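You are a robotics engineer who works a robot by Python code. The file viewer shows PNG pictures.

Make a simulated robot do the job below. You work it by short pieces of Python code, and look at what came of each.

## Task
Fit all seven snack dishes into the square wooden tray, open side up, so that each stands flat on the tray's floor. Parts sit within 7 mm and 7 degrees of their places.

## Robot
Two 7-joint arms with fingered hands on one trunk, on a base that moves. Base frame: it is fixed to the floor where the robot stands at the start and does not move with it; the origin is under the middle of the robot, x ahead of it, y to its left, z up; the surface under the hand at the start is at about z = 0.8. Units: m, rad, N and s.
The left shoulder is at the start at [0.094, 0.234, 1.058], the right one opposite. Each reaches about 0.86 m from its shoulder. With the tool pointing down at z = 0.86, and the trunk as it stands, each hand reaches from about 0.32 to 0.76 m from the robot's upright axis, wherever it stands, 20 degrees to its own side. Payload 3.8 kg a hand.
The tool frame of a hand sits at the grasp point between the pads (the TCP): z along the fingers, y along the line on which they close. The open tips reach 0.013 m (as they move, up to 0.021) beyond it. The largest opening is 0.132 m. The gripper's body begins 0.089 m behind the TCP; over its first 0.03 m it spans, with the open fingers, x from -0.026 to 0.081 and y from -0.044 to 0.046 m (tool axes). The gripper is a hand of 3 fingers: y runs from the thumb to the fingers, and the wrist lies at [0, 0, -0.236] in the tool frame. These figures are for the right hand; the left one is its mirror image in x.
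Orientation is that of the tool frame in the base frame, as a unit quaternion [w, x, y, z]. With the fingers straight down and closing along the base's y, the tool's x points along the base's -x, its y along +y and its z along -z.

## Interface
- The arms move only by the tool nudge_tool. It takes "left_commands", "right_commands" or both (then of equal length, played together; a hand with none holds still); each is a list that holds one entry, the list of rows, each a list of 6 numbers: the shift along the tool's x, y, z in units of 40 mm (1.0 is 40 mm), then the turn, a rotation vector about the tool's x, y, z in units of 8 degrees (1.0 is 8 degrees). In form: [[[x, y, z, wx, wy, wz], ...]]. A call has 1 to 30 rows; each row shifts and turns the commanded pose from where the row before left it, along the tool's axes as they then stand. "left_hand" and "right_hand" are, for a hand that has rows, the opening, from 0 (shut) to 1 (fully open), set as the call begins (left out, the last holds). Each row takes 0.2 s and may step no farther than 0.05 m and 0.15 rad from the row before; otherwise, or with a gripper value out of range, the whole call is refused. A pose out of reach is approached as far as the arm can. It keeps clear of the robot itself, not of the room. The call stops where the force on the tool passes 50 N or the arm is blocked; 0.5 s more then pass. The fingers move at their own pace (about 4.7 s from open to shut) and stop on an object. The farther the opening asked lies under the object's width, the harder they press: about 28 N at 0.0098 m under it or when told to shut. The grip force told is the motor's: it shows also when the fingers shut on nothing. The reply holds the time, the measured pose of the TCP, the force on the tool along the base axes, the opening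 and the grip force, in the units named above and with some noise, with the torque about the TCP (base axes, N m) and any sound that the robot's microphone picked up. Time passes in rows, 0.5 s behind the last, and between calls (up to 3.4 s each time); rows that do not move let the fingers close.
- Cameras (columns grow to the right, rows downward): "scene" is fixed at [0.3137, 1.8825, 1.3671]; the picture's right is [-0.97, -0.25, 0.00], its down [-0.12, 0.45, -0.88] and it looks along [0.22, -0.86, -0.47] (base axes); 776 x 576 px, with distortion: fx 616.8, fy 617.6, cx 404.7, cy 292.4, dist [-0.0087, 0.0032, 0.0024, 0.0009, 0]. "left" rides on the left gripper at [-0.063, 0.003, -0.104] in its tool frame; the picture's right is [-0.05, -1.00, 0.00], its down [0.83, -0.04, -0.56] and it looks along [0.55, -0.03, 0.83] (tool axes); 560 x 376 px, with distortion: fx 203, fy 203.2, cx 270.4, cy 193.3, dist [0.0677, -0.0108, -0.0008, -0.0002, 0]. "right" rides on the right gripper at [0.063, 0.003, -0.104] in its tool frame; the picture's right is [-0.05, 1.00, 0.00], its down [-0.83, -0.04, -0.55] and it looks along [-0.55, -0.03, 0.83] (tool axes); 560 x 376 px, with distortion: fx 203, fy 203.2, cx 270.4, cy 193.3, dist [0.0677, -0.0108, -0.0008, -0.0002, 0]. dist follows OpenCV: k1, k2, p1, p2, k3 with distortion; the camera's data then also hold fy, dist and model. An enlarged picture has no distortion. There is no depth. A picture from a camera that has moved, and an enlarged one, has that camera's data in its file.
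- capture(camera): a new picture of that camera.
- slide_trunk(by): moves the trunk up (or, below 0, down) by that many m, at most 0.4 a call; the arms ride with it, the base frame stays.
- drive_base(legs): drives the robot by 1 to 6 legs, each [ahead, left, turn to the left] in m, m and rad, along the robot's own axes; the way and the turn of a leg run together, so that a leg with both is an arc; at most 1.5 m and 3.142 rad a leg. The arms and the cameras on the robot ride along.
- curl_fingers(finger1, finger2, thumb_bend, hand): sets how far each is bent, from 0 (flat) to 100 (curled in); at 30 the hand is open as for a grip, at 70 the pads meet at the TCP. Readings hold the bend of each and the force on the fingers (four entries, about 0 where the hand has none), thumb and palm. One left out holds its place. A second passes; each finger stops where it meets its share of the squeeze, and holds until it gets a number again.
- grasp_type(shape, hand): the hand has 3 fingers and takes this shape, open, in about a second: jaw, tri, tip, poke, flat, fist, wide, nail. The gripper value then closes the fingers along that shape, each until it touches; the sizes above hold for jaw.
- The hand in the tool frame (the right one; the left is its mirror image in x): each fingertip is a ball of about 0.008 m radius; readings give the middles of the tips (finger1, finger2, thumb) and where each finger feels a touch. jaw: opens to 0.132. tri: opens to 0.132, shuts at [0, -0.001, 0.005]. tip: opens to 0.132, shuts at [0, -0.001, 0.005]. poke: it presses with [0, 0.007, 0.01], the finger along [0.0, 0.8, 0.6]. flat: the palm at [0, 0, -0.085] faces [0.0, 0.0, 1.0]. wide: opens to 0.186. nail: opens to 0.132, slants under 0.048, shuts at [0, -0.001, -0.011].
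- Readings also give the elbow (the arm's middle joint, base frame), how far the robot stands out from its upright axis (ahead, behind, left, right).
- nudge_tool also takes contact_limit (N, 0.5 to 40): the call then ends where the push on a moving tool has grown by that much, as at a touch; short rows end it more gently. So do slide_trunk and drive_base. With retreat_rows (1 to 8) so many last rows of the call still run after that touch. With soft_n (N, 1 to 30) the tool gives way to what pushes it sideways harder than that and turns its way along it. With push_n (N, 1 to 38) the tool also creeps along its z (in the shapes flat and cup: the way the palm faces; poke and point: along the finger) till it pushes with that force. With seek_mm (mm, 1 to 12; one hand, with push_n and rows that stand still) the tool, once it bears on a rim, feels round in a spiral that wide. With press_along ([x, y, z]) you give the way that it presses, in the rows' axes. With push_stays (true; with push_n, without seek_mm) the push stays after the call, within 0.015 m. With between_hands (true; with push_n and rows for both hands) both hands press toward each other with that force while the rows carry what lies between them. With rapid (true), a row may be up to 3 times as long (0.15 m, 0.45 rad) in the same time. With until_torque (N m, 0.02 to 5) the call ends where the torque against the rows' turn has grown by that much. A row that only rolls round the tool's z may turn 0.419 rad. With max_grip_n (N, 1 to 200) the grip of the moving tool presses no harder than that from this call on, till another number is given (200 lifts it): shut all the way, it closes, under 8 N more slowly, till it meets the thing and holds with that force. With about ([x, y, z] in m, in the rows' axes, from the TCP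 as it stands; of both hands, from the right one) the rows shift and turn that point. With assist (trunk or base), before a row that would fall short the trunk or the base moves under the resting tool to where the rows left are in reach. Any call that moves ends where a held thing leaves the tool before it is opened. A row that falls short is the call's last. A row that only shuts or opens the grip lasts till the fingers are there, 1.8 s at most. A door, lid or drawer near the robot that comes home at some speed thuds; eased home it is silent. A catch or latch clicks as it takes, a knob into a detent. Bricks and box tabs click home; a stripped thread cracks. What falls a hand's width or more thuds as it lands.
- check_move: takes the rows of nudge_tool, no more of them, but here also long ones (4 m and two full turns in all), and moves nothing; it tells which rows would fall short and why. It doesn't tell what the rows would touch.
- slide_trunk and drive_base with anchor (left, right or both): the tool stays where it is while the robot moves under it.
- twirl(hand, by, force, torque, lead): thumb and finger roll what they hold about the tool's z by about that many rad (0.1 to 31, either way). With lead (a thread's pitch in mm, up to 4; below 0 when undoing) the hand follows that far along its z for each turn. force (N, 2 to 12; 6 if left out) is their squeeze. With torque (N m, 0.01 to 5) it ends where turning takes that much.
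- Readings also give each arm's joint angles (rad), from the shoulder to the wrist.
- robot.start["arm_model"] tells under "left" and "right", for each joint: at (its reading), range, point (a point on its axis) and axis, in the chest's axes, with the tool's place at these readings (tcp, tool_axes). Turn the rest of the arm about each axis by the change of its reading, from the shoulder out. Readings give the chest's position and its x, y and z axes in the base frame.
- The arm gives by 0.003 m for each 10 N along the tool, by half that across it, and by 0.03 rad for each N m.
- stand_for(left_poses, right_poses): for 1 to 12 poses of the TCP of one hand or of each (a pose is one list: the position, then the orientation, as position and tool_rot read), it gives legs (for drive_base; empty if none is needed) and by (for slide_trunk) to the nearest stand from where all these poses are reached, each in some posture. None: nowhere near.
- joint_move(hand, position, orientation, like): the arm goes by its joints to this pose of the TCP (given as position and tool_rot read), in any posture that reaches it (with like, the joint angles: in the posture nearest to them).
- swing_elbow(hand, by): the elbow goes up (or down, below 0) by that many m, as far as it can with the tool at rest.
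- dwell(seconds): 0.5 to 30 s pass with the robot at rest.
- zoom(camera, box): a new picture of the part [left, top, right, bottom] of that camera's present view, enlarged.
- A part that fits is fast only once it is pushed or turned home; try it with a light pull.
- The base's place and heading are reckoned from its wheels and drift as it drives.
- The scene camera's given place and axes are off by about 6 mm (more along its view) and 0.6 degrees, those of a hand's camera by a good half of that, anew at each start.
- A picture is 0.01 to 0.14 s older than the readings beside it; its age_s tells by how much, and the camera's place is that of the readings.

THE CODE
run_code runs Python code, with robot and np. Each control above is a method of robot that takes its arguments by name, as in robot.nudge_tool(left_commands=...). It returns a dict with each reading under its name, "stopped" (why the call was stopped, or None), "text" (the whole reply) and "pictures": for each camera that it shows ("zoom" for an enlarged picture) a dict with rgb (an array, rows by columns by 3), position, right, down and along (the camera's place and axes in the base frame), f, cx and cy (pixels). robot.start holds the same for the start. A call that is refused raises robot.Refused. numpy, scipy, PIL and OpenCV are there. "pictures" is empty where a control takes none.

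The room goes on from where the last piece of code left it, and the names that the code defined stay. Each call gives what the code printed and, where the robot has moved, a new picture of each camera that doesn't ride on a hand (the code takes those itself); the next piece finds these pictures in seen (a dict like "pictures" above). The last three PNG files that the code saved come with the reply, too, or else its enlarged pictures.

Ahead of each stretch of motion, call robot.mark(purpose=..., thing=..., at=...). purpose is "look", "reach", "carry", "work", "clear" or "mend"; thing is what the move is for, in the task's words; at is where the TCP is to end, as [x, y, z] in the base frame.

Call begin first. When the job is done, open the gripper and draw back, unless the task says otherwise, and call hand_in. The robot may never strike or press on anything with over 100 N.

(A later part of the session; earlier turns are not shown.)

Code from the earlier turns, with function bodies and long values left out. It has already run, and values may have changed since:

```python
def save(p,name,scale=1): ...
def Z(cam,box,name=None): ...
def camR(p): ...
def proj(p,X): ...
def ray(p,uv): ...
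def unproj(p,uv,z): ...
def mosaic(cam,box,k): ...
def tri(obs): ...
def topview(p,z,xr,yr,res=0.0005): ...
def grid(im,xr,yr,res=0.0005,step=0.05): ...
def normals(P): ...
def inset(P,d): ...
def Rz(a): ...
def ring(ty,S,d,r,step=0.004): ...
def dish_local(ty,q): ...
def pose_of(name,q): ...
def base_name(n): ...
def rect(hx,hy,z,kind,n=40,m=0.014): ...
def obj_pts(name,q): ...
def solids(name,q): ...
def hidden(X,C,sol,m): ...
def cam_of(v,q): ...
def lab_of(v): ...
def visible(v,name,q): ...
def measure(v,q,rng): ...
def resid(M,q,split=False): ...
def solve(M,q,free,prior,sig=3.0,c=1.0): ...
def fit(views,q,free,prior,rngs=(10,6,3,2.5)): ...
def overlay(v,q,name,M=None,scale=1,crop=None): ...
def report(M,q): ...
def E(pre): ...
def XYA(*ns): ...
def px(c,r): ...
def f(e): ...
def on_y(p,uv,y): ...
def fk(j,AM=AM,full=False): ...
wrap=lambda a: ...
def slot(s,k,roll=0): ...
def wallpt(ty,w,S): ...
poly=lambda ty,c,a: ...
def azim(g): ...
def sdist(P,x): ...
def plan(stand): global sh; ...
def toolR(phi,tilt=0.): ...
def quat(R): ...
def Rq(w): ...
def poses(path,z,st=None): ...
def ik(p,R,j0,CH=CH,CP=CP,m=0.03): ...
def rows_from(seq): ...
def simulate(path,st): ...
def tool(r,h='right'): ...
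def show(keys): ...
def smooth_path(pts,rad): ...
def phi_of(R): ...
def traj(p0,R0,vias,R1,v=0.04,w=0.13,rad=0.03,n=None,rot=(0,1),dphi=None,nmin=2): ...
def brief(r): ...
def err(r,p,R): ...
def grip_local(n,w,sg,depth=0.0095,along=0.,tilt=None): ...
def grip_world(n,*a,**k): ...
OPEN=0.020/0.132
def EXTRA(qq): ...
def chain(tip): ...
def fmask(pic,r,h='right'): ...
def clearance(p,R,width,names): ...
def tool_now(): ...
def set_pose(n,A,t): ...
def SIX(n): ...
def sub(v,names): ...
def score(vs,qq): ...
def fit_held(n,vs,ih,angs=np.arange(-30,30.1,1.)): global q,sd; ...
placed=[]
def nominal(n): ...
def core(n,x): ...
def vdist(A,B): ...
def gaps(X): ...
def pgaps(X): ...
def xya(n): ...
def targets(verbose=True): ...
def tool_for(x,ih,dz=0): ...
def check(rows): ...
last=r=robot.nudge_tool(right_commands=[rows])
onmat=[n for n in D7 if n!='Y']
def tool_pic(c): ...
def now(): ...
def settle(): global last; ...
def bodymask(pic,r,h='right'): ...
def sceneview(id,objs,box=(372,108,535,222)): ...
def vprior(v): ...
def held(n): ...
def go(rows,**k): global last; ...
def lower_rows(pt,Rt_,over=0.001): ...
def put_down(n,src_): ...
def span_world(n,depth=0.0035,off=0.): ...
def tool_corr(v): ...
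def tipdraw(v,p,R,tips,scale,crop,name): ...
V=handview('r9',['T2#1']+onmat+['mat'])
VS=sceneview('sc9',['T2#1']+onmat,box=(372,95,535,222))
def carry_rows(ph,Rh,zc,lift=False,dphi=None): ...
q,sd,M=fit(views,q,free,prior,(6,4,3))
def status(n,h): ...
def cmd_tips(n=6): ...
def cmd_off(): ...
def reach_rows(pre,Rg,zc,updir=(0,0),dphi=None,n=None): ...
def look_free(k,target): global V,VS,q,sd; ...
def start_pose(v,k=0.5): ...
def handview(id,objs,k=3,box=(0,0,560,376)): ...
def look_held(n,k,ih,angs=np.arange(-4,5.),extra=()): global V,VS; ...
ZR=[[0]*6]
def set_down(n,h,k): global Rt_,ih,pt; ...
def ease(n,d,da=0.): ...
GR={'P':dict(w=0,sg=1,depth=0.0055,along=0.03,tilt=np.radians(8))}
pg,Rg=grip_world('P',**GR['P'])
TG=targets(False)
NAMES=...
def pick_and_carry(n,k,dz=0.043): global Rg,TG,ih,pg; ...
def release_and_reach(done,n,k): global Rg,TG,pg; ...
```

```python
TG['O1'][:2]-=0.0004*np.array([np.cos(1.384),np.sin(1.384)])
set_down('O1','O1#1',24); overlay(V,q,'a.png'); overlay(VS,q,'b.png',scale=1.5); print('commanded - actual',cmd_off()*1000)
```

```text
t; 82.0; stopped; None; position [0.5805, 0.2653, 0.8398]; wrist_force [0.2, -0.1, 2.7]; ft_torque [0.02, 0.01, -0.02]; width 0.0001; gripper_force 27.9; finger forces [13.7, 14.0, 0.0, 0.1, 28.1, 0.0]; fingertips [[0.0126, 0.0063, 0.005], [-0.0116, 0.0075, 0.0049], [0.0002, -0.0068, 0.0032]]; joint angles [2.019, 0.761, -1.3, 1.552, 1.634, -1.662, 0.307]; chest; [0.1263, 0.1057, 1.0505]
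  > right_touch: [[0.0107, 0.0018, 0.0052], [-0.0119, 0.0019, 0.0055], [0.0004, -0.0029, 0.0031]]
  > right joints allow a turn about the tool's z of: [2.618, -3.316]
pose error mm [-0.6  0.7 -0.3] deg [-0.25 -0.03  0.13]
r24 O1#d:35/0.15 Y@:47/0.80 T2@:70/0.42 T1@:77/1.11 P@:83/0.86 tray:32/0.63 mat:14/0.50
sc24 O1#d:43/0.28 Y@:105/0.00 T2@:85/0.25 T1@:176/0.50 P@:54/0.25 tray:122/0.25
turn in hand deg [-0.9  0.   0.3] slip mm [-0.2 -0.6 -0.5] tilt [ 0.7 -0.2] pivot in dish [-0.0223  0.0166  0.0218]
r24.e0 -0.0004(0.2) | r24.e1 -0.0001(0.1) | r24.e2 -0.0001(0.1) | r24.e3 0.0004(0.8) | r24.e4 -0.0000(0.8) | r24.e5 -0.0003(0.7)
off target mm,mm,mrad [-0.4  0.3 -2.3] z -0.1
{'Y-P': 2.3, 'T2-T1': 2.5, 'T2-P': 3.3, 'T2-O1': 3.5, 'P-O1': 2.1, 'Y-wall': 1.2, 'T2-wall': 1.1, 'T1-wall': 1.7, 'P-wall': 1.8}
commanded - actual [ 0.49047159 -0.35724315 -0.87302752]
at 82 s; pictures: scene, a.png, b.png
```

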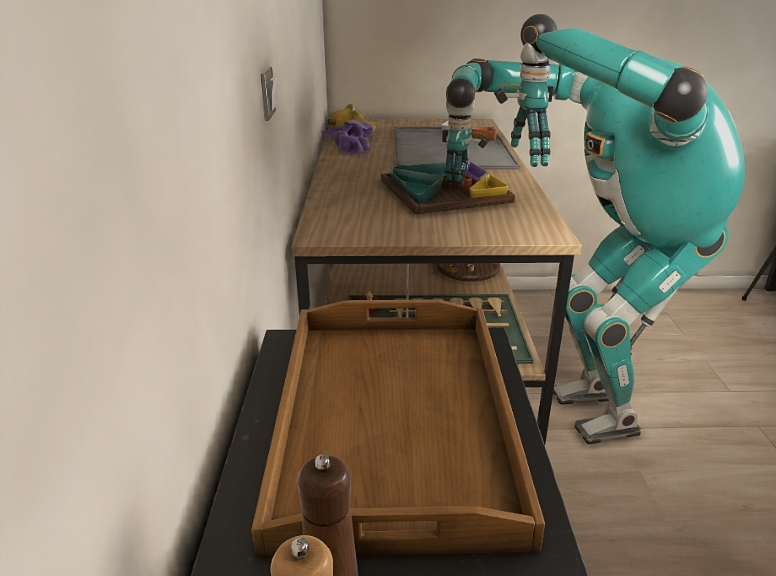

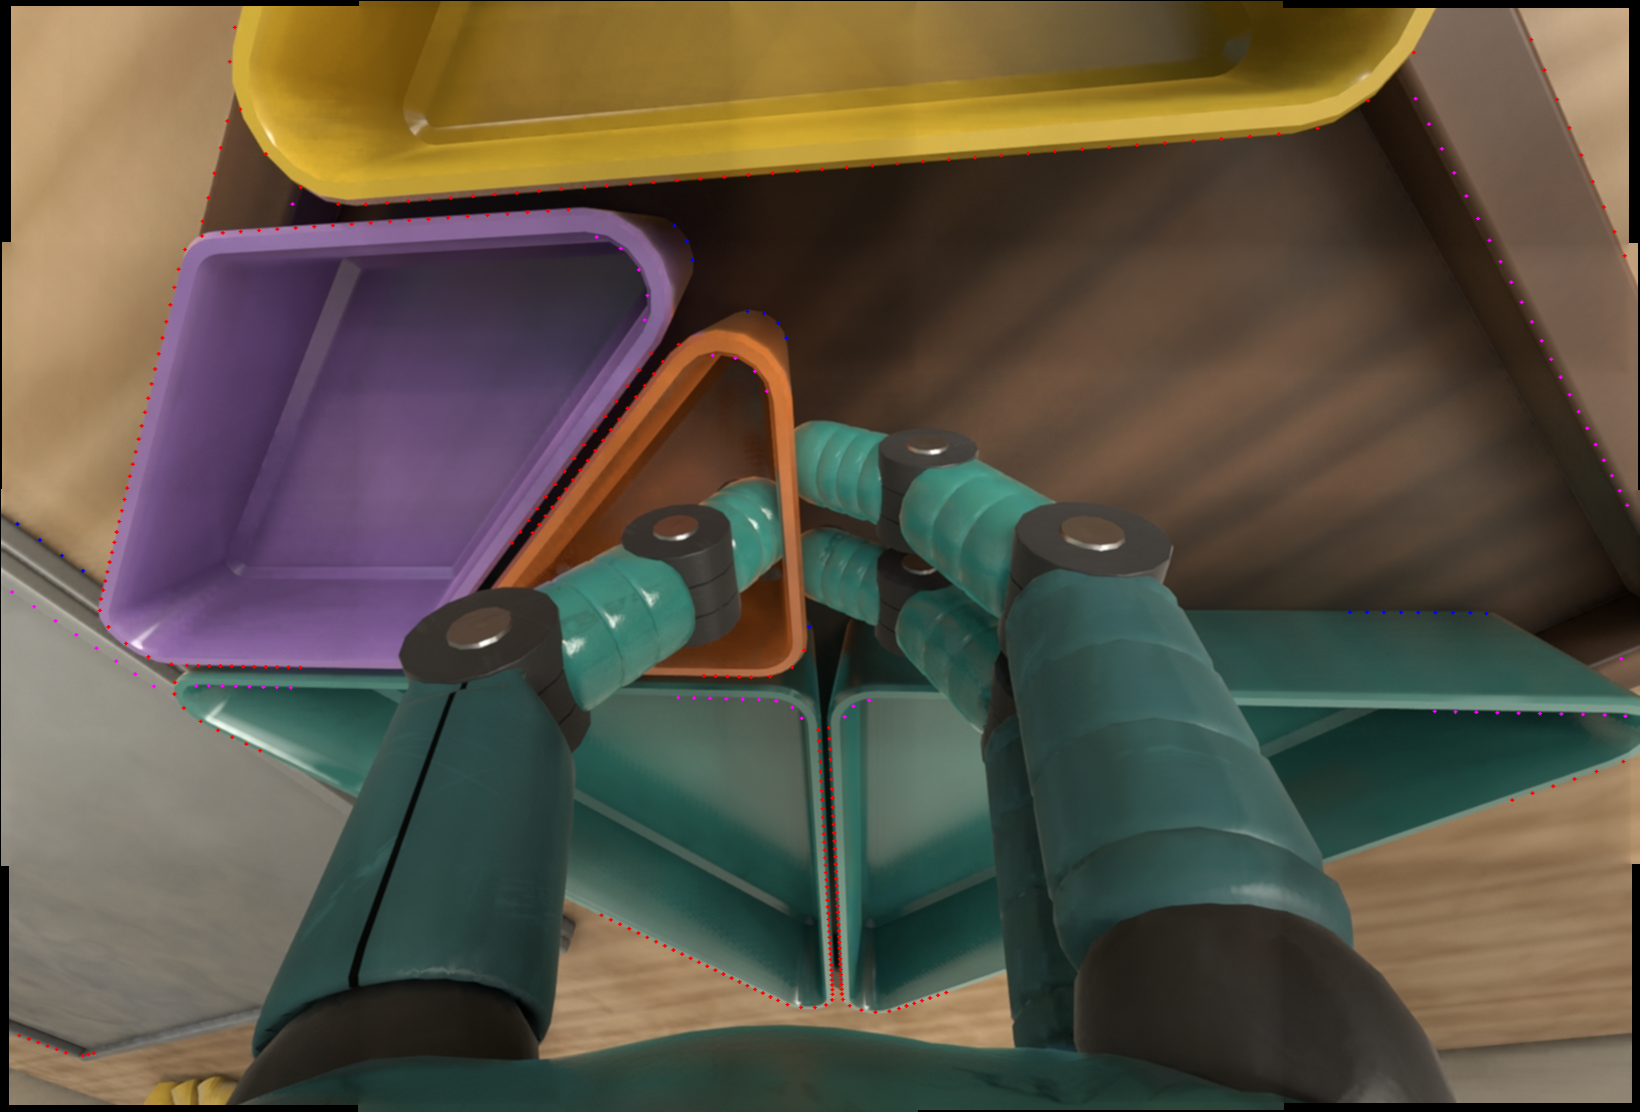

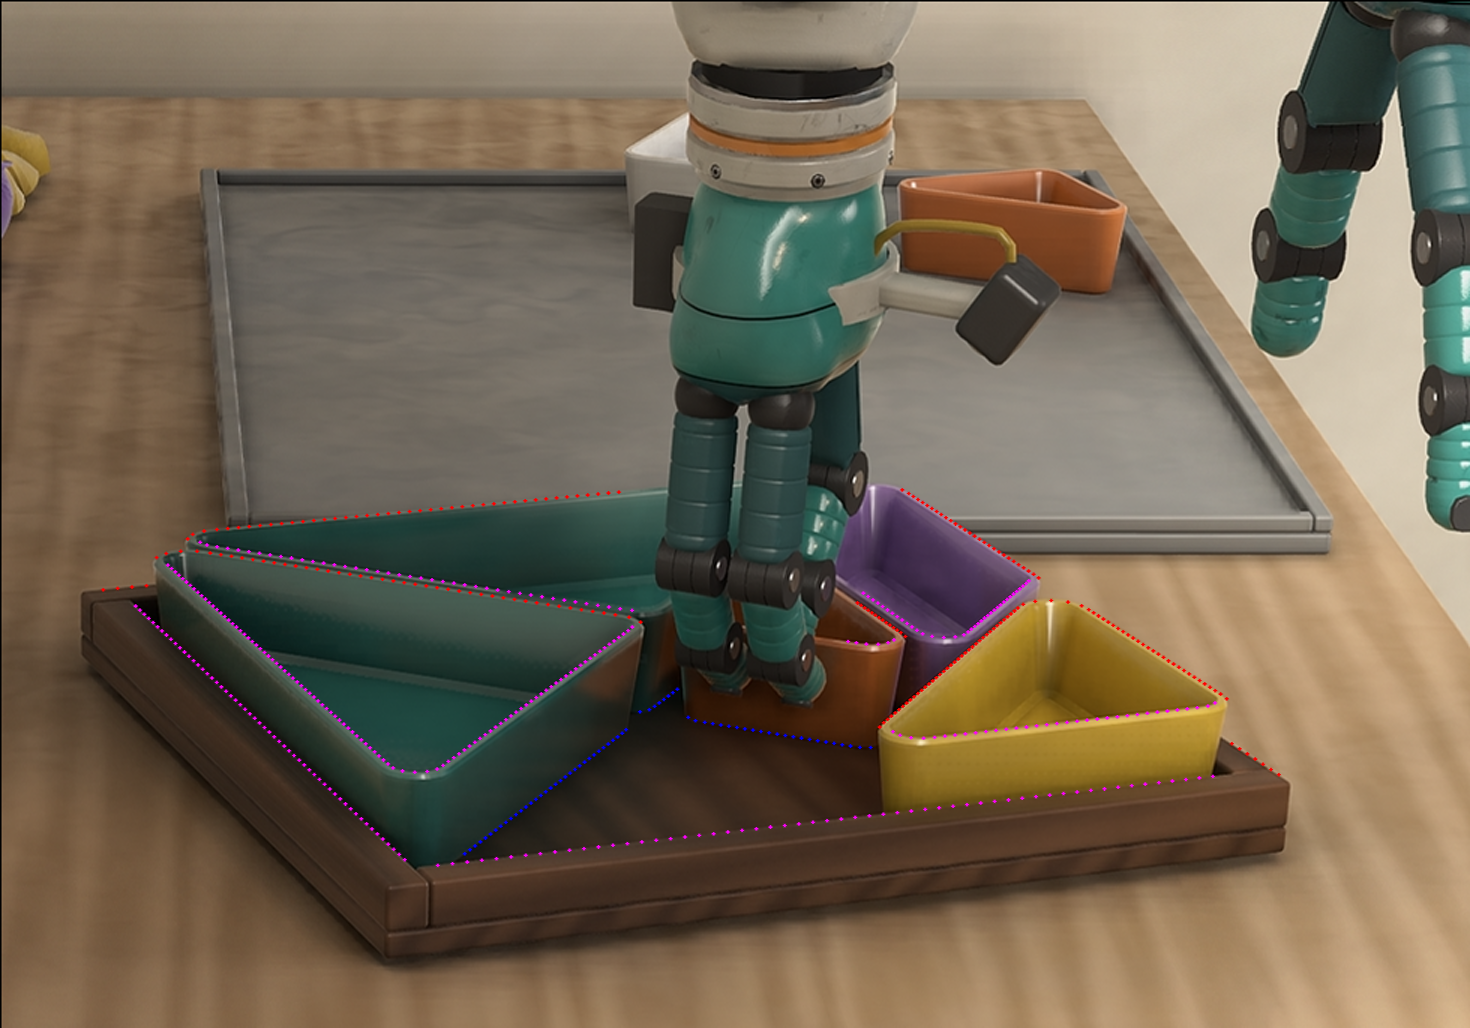

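```python
GR['W']=dict(w=0,sg=1,depth=0.005,along=-0.007,tilt=np.radians(10))
release_and_reach('O1','W',25)
```

```text
{'Y-P': 2.3, 'Y-W': 2.7, 'T2-T1': 2.5, 'T2-P': 3.3, 'T2-O1': 3.5, 'T1-O2': 3.0, 'T1-W': 3.0, 'P-O1': 2.1, 'O1-W': 2.9, 'O2-W': 3.0, 'Y-wall': 1.2, 'T2-wall': 1.1, 'T1-wall': 1.7, 'P-wall': 1.8, 'O2-wall': 1.9, 'W-wall': 7.8}
at place [0.594 0.358 0.84 ] 79.38251558871416 {'Y@': 46.4, 'T2@': 71.6, 'T1@': 19.4, 'P@': 80.7, 'O1@': 56.1, 'W@': 11.1, 'tray': 11.4}
at pick [ 0.719 -0.334  0.837] 81.31465852876826 {'O2': 63.7, 'W': 11.1}
t; 83.2; stopped; None; position [0.5819, 0.2657, 0.838]; wrist_force [-0.3, 0.1, 0.6]; ft_torque [0.02, -0.02, 0.03]; width 0.02; gripper_force 0.0; finger forces [0.0, 0.1, 0.0, 0.1, 0.0, 0.0]; fingertips [[0.012, 0.0176, 0.0047], [-0.0129, 0.0179, 0.0052], [-0.0002, -0.0193, 0.0034]]; joint angles [2.018, 0.759, -1.3, 1.55, 1.632, -1.662, 0.307]; chest; [0.1264, 0.1058, 1.0505]
  > right joints allow a turn about the tool's z of: [2.618, -3.316]
24
t; 88.5; stopped; None; position [0.7201, -0.3293, 0.8758]; wrist_force [1.0, 0.6, -0.6]; ft_torque [0.01, 0.0, 0.0]; width 0.0203; gripper_force 0.1; finger forces [0.0, 0.0, 0.0, 0.1, 0.1, 0.0]; fingertips [[0.012, 0.0176, 0.0047], [-0.0129, 0.0179, 0.0052], [-0.0002, -0.0193, 0.0034]]; joint angles [1.583, 2.009, -1.3, 1.459, 1.772, -1.492, -1.1]; chest; [0.1264, 0.1058, 1.0507]
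  > right joints allow a turn about the tool's z of: [4.014, -1.92]
pose error mm [-0.1 -1.1 -3.1] deg [ 0.38  0.04 -0.32]
r25 O2:3/2.85 W:71/0.57 mat:50/0.25
sc25 O2:110/0.50 W:110/0.56 Y@:105/0.00 T2@:143/0.25 T1@:175/0.50 P@:98/0.25 O1@:101/0.25 tray:122/0.25
r25.e0 -0.0002(0.3) | r25.e1 -0.0002(0.3) | r25.e2 -0.0004(0.4) | r25.e3 0.0002(0.9) | r25.e4 -0.0001(0.9) | r25.e5 -0.0001(0.9)
['W.x', 'W.y', 'W.a', 'O1@.x', 'O1@.y', 'O1@.a'] [ 0.4  0.1  1.2  0.2 -0.4 -0.1]
at 88 s; pictures: scene, a.png, b.png
```

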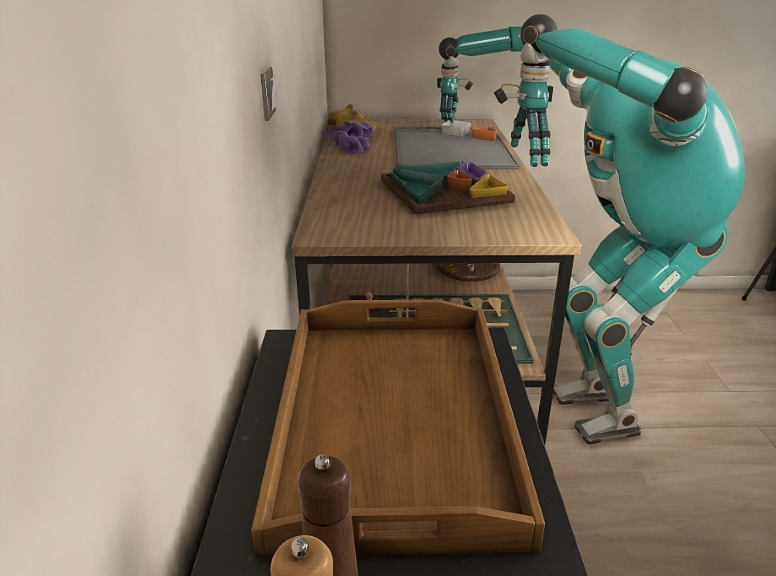

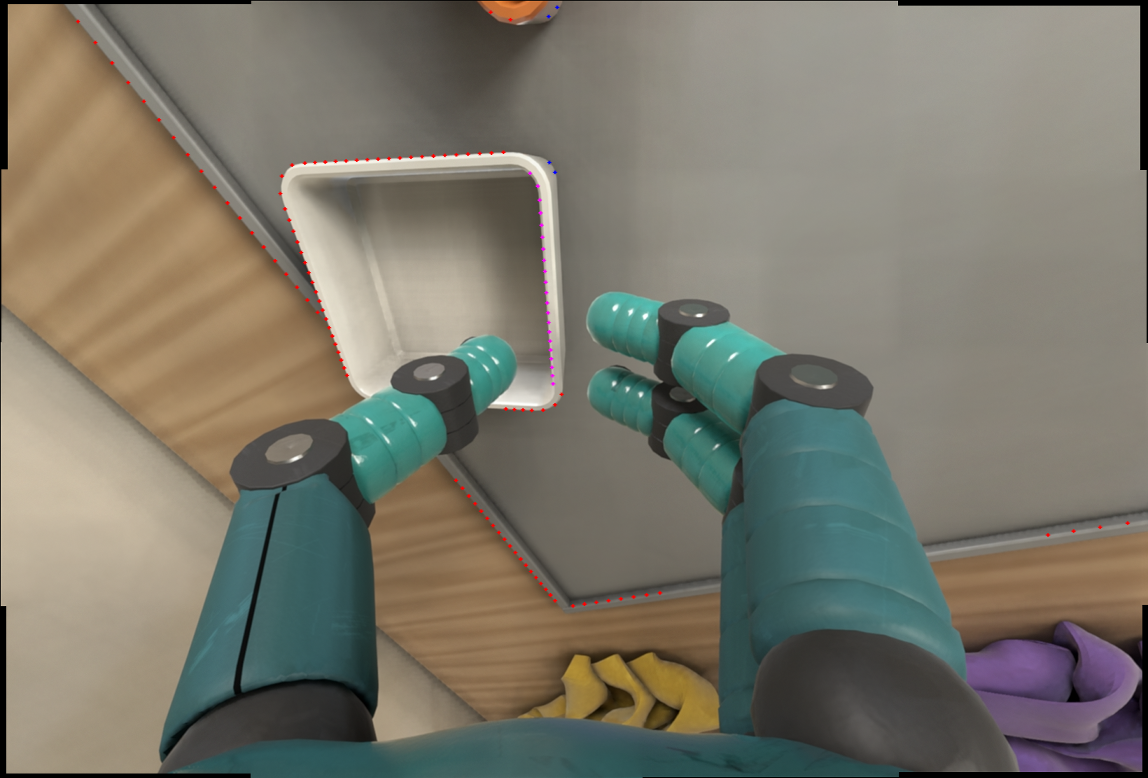

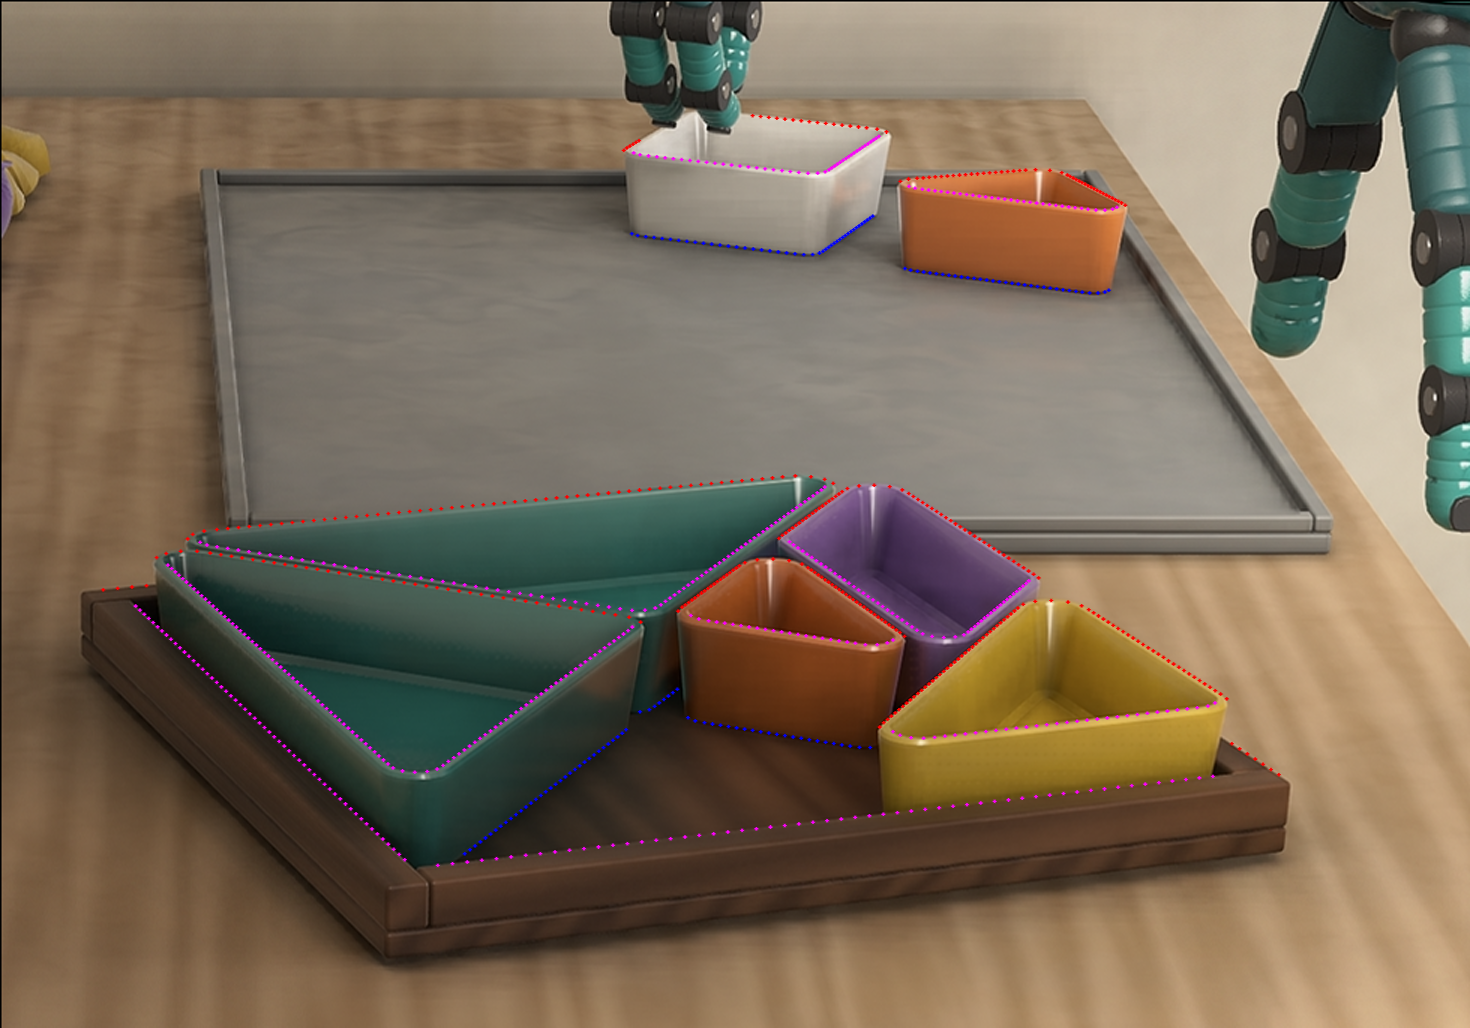

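```python
GR['W'].update(depth=0.006,along=-0.005)
pick_and_carry('W',26,dz=0.048)
```

```text
t; 89.7; stopped; None; position [0.7173, -0.334, 0.8378]; wrist_force [0.8, 0.0, -0.4]; ft_torque [0.01, -0.02, 0.03]; width 0.0203; gripper_force 0.1; finger forces [0.1, 0.0, 0.1, 0.1, 0.0, 0.0]; fingertips [[0.012, 0.0176, 0.0047], [-0.0129, 0.0179, 0.0052], [-0.0002, -0.0193, 0.0034]]; joint angles [1.52, 1.997, -1.358, 1.478, 1.778, -1.37, -1.094]; chest; [0.1265, 0.1058, 1.0507]
  > right joints allow a turn about the tool's z of: [4.014, -1.92]
pose error mm [-0.2 -0.8  0.8] deg [-0.14 -0.05 -0.07]
t; 91.0; stopped; None; position [0.7172, -0.3343, 0.8379]; wrist_force [-0.7, -0.4, 0.3]; ft_torque [0.05, 0.02, -0.04]; width 0.0002; gripper_force 27.8; finger forces [6.4, 6.2, 0.0, 0.0, 12.3, 0.1]; fingertips [[0.0116, 0.0072, 0.0048], [-0.0119, 0.0071, 0.0046], [-0.0004, -0.0078, 0.0037]]; joint angles [1.52, 1.997, -1.358, 1.48, 1.778, -1.37, -1.094]; chest; [0.1266, 0.1057, 1.0506]
  > right_touch: [[0.0121, 0.0025, 0.0046], [-0.0121, 0.0015, 0.0044], [-0.0004, -0.0016, 0.0024]]
  > right joints allow a turn about the tool's z of: [4.014, -1.92]
Traceback (most recent call last):
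  File "code49", line 2, in <module>
    pick_and_carry('W',26,dz=0.048)
    ~~~~~~~~~~~~~~^^^^^^^^^^^^^^^^^
  File "code43", line 8, in pick_and_carry
    go(ZR,right_hand=0); assert last['right_finger forces'][4]>15
                                ^^^^^^^^^^^^^^^^^^^^^^^^^^^^^^^^^
AssertionError
at 91 s; pictures: scene
```

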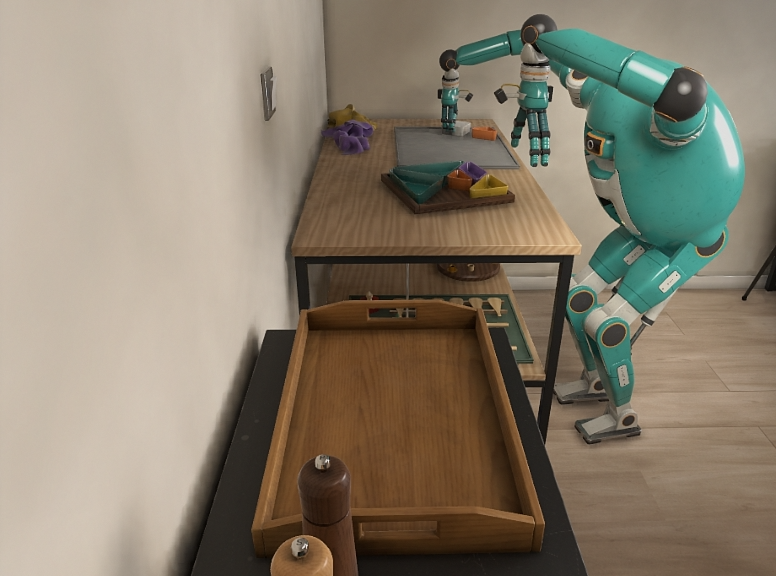

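```python
go(ZR)
n='W'; ih=held(n); onmat.remove(n); ih=look_held(n+'#0',26,ih,np.arange(-6,7.)); overlay(V,q,'a.png',scale=0.7)
```

```text
t; 91.4; stopped; None; position [0.7171, -0.3343, 0.8376]; wrist_force [0.2, -0.5, -0.5]; ft_torque [0.05, -0.04, -0.03]; width 0.0008; gripper_force 27.6; finger forces [12.1, 12.2, 0.0, 0.0, 24.2, 0.0]; fingertips [[0.0116, 0.0072, 0.0048], [-0.0119, 0.0071, 0.0046], [0.0003, -0.0075, 0.0033]]; joint angles [1.52, 1.997, -1.358, 1.48, 1.78, -1.368, -1.096]; chest; [0.1265, 0.1057, 1.0506]
  > right_touch: [[0.0121, 0.0023, 0.0044], [-0.0119, 0.002, 0.005], [-0.0001, -0.0021, 0.0037]]
  > right joints allow a turn about the tool's z of: [4.014, -1.92]
r26 W#0:70/0.33 mat:40/0.76
sc26 W#0:83/0.25 Y@:105/0.00 T2@:144/0.25 T1@:175/0.50 P@:99/0.25 O1@:101/0.25 tray:123/0.25
turn in hand deg [-0.4 -0.2  0.1] slip mm [ 0.6 -0.9 -0.5] tilt [ 0.4 -0.2] pivot in dish [-0.0054 -0.0423  0.0226]
r26.e0 0.0002(0.4) | r26.e1 -0.0001(0.4) | r26.e2 -0.0001(0.4) | r26.e3 0.0001(0.9) | r26.e4 0.0002(1.0) | r26.e5 -0.0001(0.9)
at 91 s; pictures: scene, a.png
```

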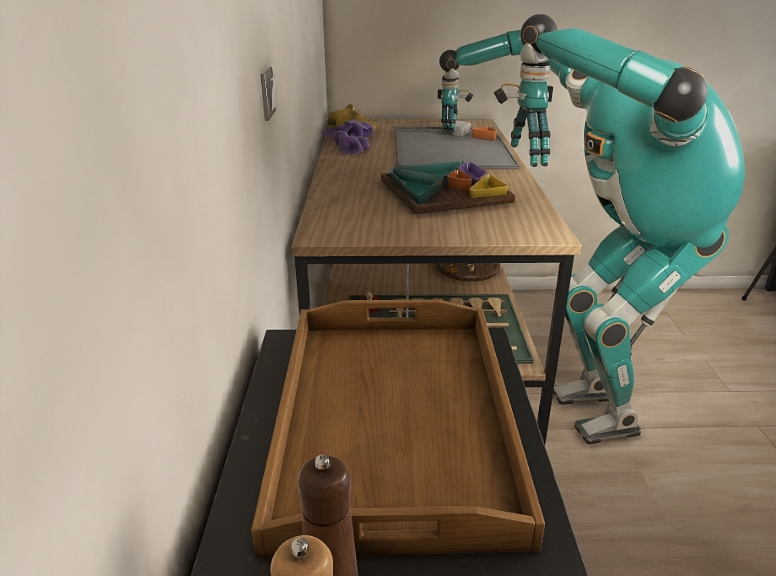

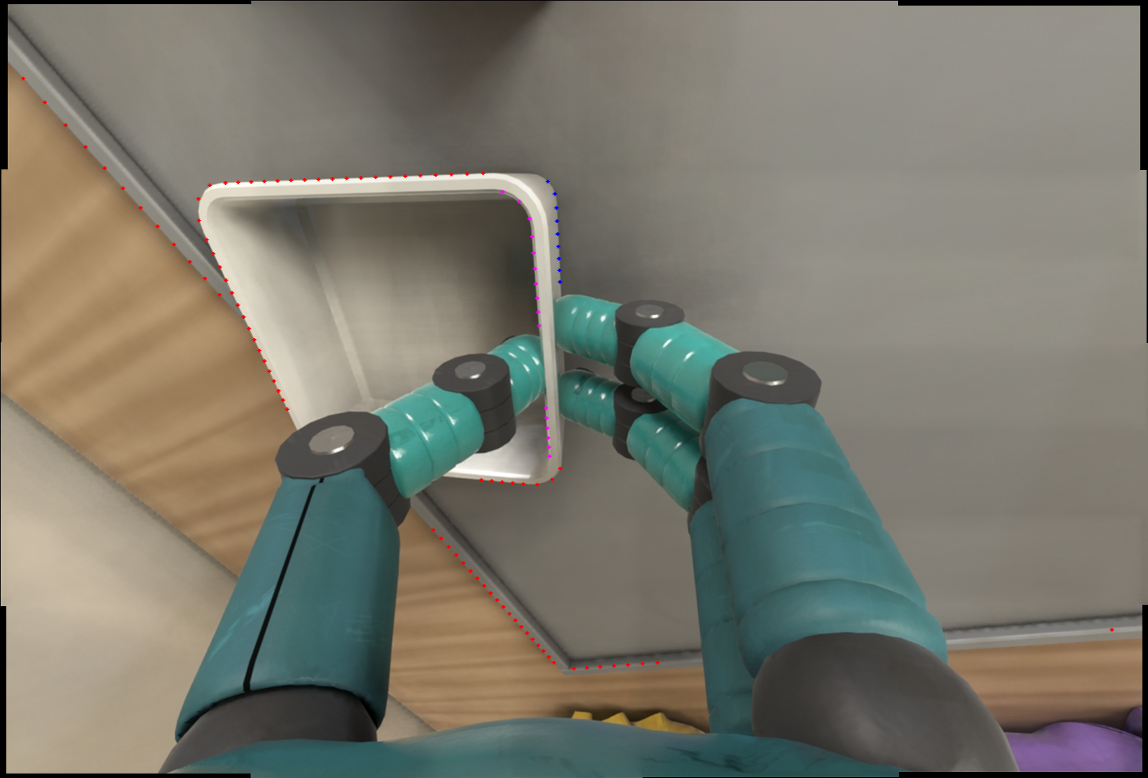

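```python
def carry(n,k,dz):
    global ih,TG
    TG=targets(); robot.mark(purpose='carry',thing=NAMES[n],at=tool_for(TG[n],ih)[0].tolist())
    ph,Rh=tool_for(TG[n],ih,dz); rows=carry_rows(ph,Rh,0.903,lift=True); print(len(rows)); check(rows)
    go(rows+ZR); err(last,ph,Rh); print('commanded - actual',cmd_off()*1000)
    ih=look_held(n+'#1',k,ih,np.arange(-14,15.)); status(n,n+'#1'); overlay(V,q,'a.png'); overlay(VS,q,'b.png',scale=1.5)
    a,b=tool_for(TG[n],ih); print(clearance(a,b,0.02,[x+'@' for x in placed]+['tray']))
carry('W',27,0.048)
```

```text
{'Y-P': 2.3, 'Y-W': 2.7, 'T2-T1': 2.5, 'T2-P': 3.3, 'T2-O1': 3.2, 'T1-O2': 3.1, 'T1-W': 3.0, 'P-O1': 2.1, 'O1-W': 3.0, 'O2-W': 3.1, 'Y-wall': 1.2, 'T2-wall': 1.1, 'T1-wall': 1.7, 'P-wall': 1.8, 'O2-wall': 2.0}
27
t; 97.2; stopped; None; position [0.5913, 0.3584, 0.8883]; wrist_force [-0.2, -0.2, -0.9]; ft_torque [0.08, 0.04, 0.02]; width 0.0008; gripper_force 27.9; finger forces [12.2, 12.3, 0.0, 0.1, 24.6, 0.0]; fingertips [[0.0116, 0.0072, 0.0048], [-0.012, 0.007, 0.0041], [0.0003, -0.0075, 0.0033]]; joint angles [2.213, 0.374, -1.361, 0.876, 1.709, -1.803, 0.042]; chest; [0.1268, 0.1057, 1.0503]
  > right_touch: [[0.0123, 0.0013, 0.0045], [-0.0126, 0.0021, 0.0054], [0.0008, -0.0015, 0.0026]]
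  > right joints allow a turn about the tool's z of: [2.967, -2.967]
pose error mm [-2.  -0.1  0.3] deg [ 0.06 -0.14  0.37]
commanded - actual [-0.77967204  0.37401737 -0.91250654]
r27 W#1:70/0.39 Y@:57/0.70 T2@:68/0.49 T1@:60/0.06 P@:88/0.64 O1@:16/1.43 tray:32/0.77 mat:40/0.33
sc27 W#1:85/0.49 Y@:105/0.00 T2@:70/0.25 T1@:157/0.50 P@:50/0.25 O1@:22/0.75 tray:123/0.25
turn in hand deg [-0.4 -0.4  0.1] slip mm [ 0.4 -0.5  1. ] tilt [ 0.3 -0.6] pivot in dish [-0.0058 -0.0429  0.0236]
r27.e0 -0.0002(0.3) | r27.e1 -0.0006(0.2) | r27.e2 -0.0000(0.2) | r27.e3 0.0007(0.8) | r27.e4 -0.0001(0.8) | r27.e5 0.0002(0.8)
off target mm,mm,mrad [-2.  -0.6  5.3] z 47.0
{'Y-P': 2.3, 'Y-W': 1.0, 'T2-T1': 2.5, 'T2-P': 3.3, 'T2-O1': 3.2, 'T1-W': 4.8, 'P-O1': 2.1, 'O1-W': 1.9, 'Y-wall': 1.2, 'T2-wall': 1.1, 'T1-wall': 1.7, 'P-wall': 1.8, 'W-wall': 7.4}
{'Y@': 45.4, 'T2@': 72.4, 'T1@': 20.4, 'P@': 80.8, 'O1@': 56.8, 'tray': 10.7}
at 97 s; pictures: scene, a.png, b.png
```

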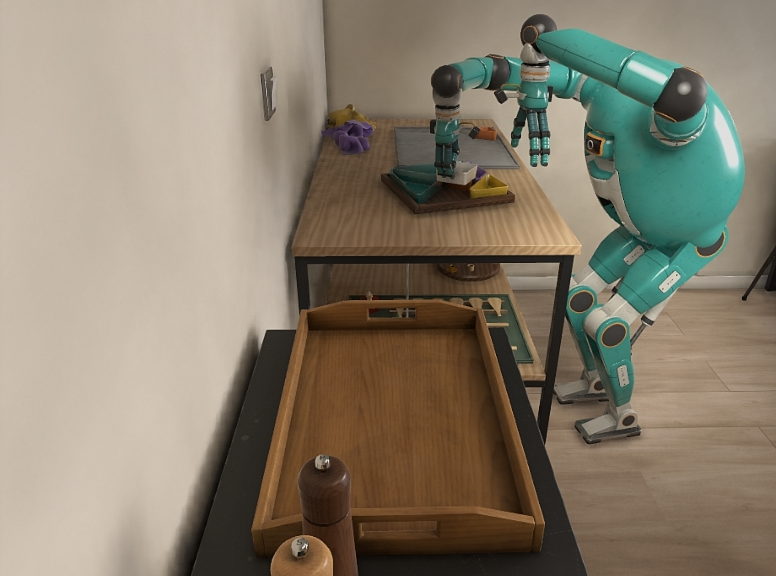

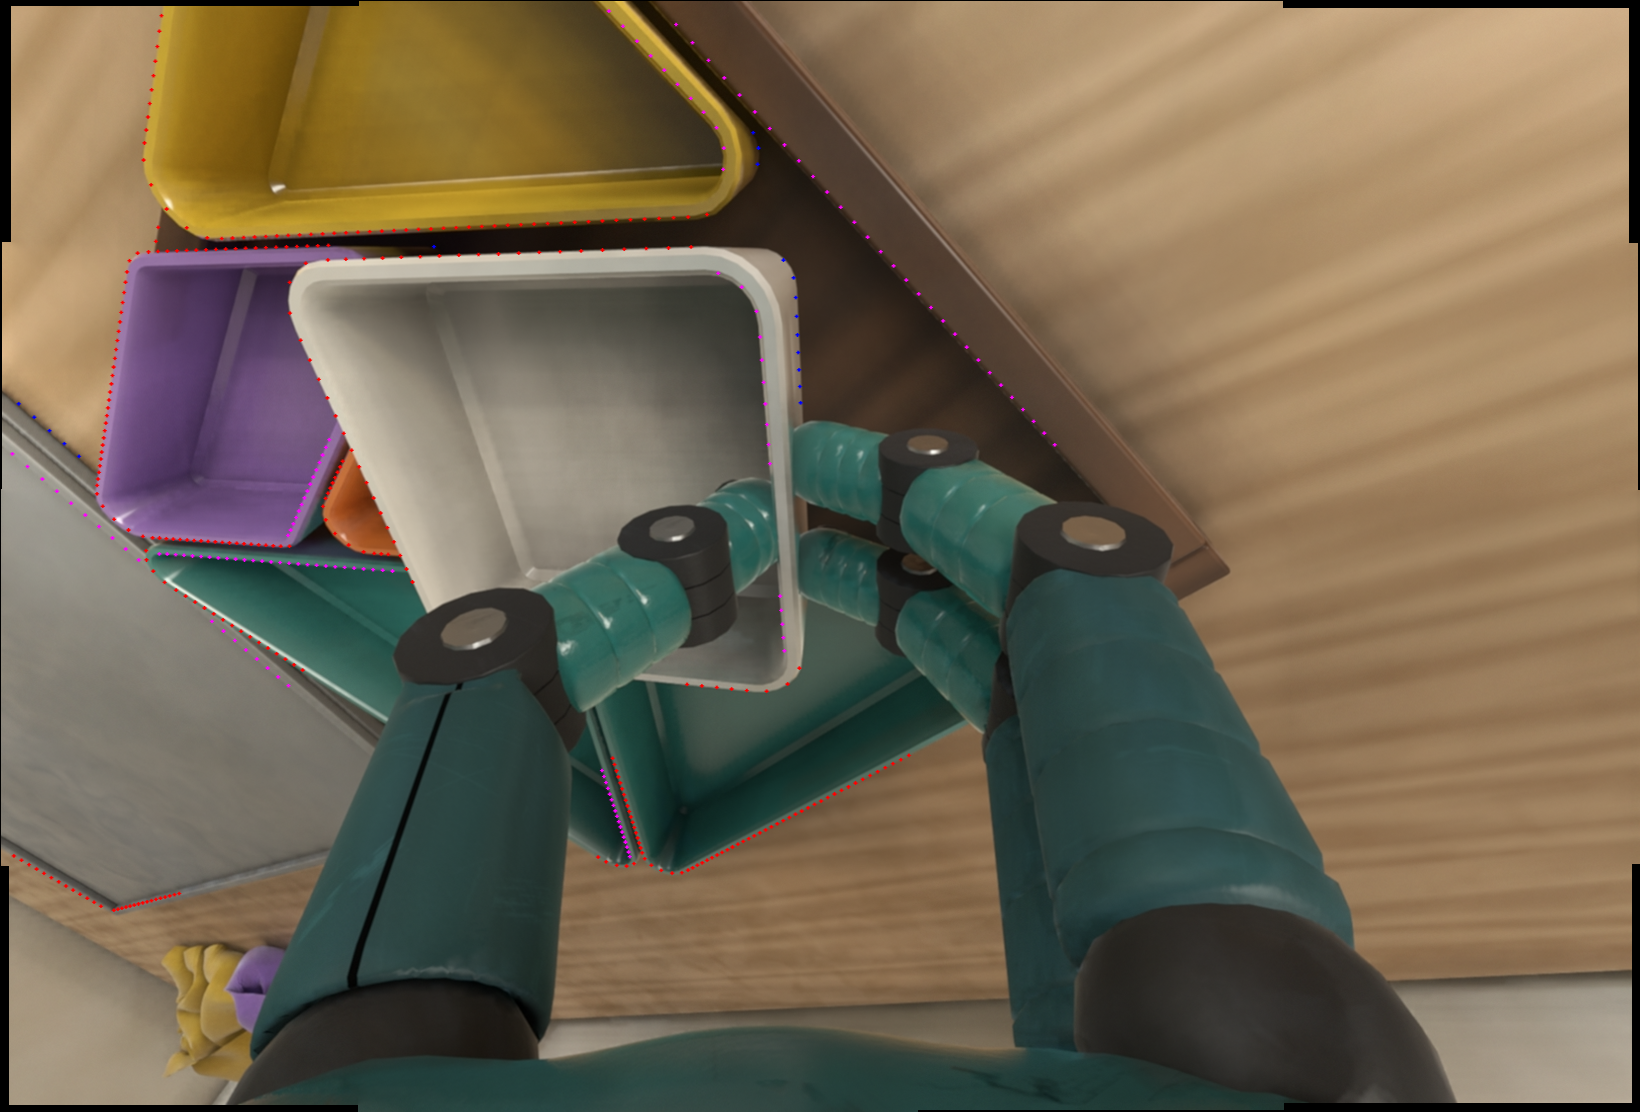

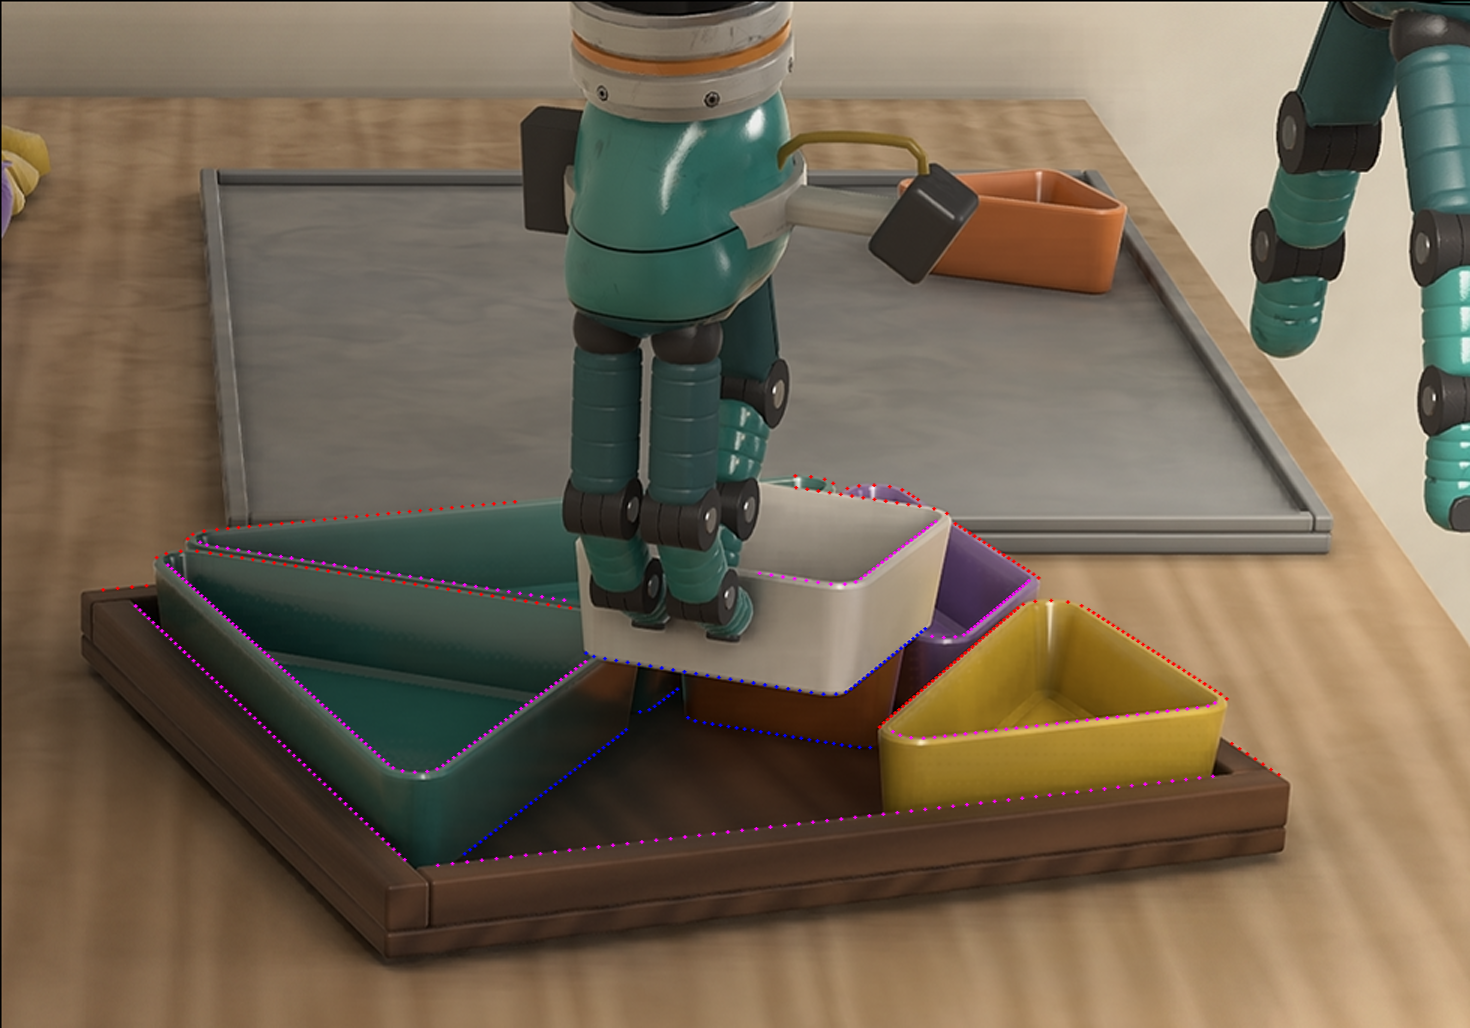

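```python
TG['W'][:2]-=0.0005*np.array([np.cos(1.384),np.sin(1.384)])
set_down('W','W#1',28); overlay(V,q,'a.png'); overlay(VS,q,'b.png',scale=1.5); print('commanded - actual',cmd_off()*1000)
```

```text
t; 100.2; stopped; None; position [0.5926, 0.3574, 0.8396]; wrist_force [0.1, 0.1, 1.4]; ft_torque [0.06, 0.02, 0.02]; width 0.0011; gripper_force 27.3; finger forces [12.5, 12.9, 0.0, 0.1, 25.6, 0.0]; fingertips [[0.0116, 0.0072, 0.0048], [-0.012, 0.007, 0.0041], [0.0003, -0.0075, 0.0033]]; joint angles [2.136, 0.353, -1.372, 0.867, 1.665, -1.749, 0.04]; chest; [0.1264, 0.1057, 1.0503]
  > right_touch: [[0.0127, 0.0017, 0.0046], [-0.0124, 0.0015, 0.0044], [-0.0001, -0.0014, 0.0028]]
  > right joints allow a turn about the tool's z of: [2.967, -2.967]
pose error mm [-1.5 -1.2 -1.4] deg [-0.09 -0.01 -0.24]
r28 W#d:70/0.31 Y@:49/0.74 T2@:47/0.77 T1@:62/0.29 P@:61/0.40 O1@:60/0.18 tray:15/1.76 mat:26/0.72
sc28 W#d:52/0.16 Y@:105/0.00 T2@:61/0.25 T1@:124/0.50 P@:75/0.25 O1@:32/0.25 tray:123/0.25
turn in hand deg [ 0.  -0.1 -0.1] slip mm [-0.5  0.6 -1.7] tilt [-0.1 -0.1] pivot in dish [-0.0053 -0.042   0.022 ]
r28.e0 0.0005(0.2) | r28.e1 0.0002(0.2) | r28.e2 -0.0008(0.2) | r28.e3 -0.0009(0.8) | r28.e4 -0.0001(0.8) | r28.e5 -0.0007(0.8)
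off target mm,mm,mrad [-1.  -0.4 -2.8] z 0.3
{'Y-P': 2.3, 'Y-W': 1.7, 'T2-T1': 2.5, 'T2-P': 3.3, 'T2-O1': 3.2, 'T1-W': 3.8, 'P-O1': 2.1, 'O1-W': 1.9, 'Y-wall': 1.2, 'T2-wall': 1.1, 'T1-wall': 1.7, 'P-wall': 1.8}
commanded - actual [ 0.34328665  1.36375103 -0.91559638]
at 100 s; pictures: scene, a.png, b.png
```

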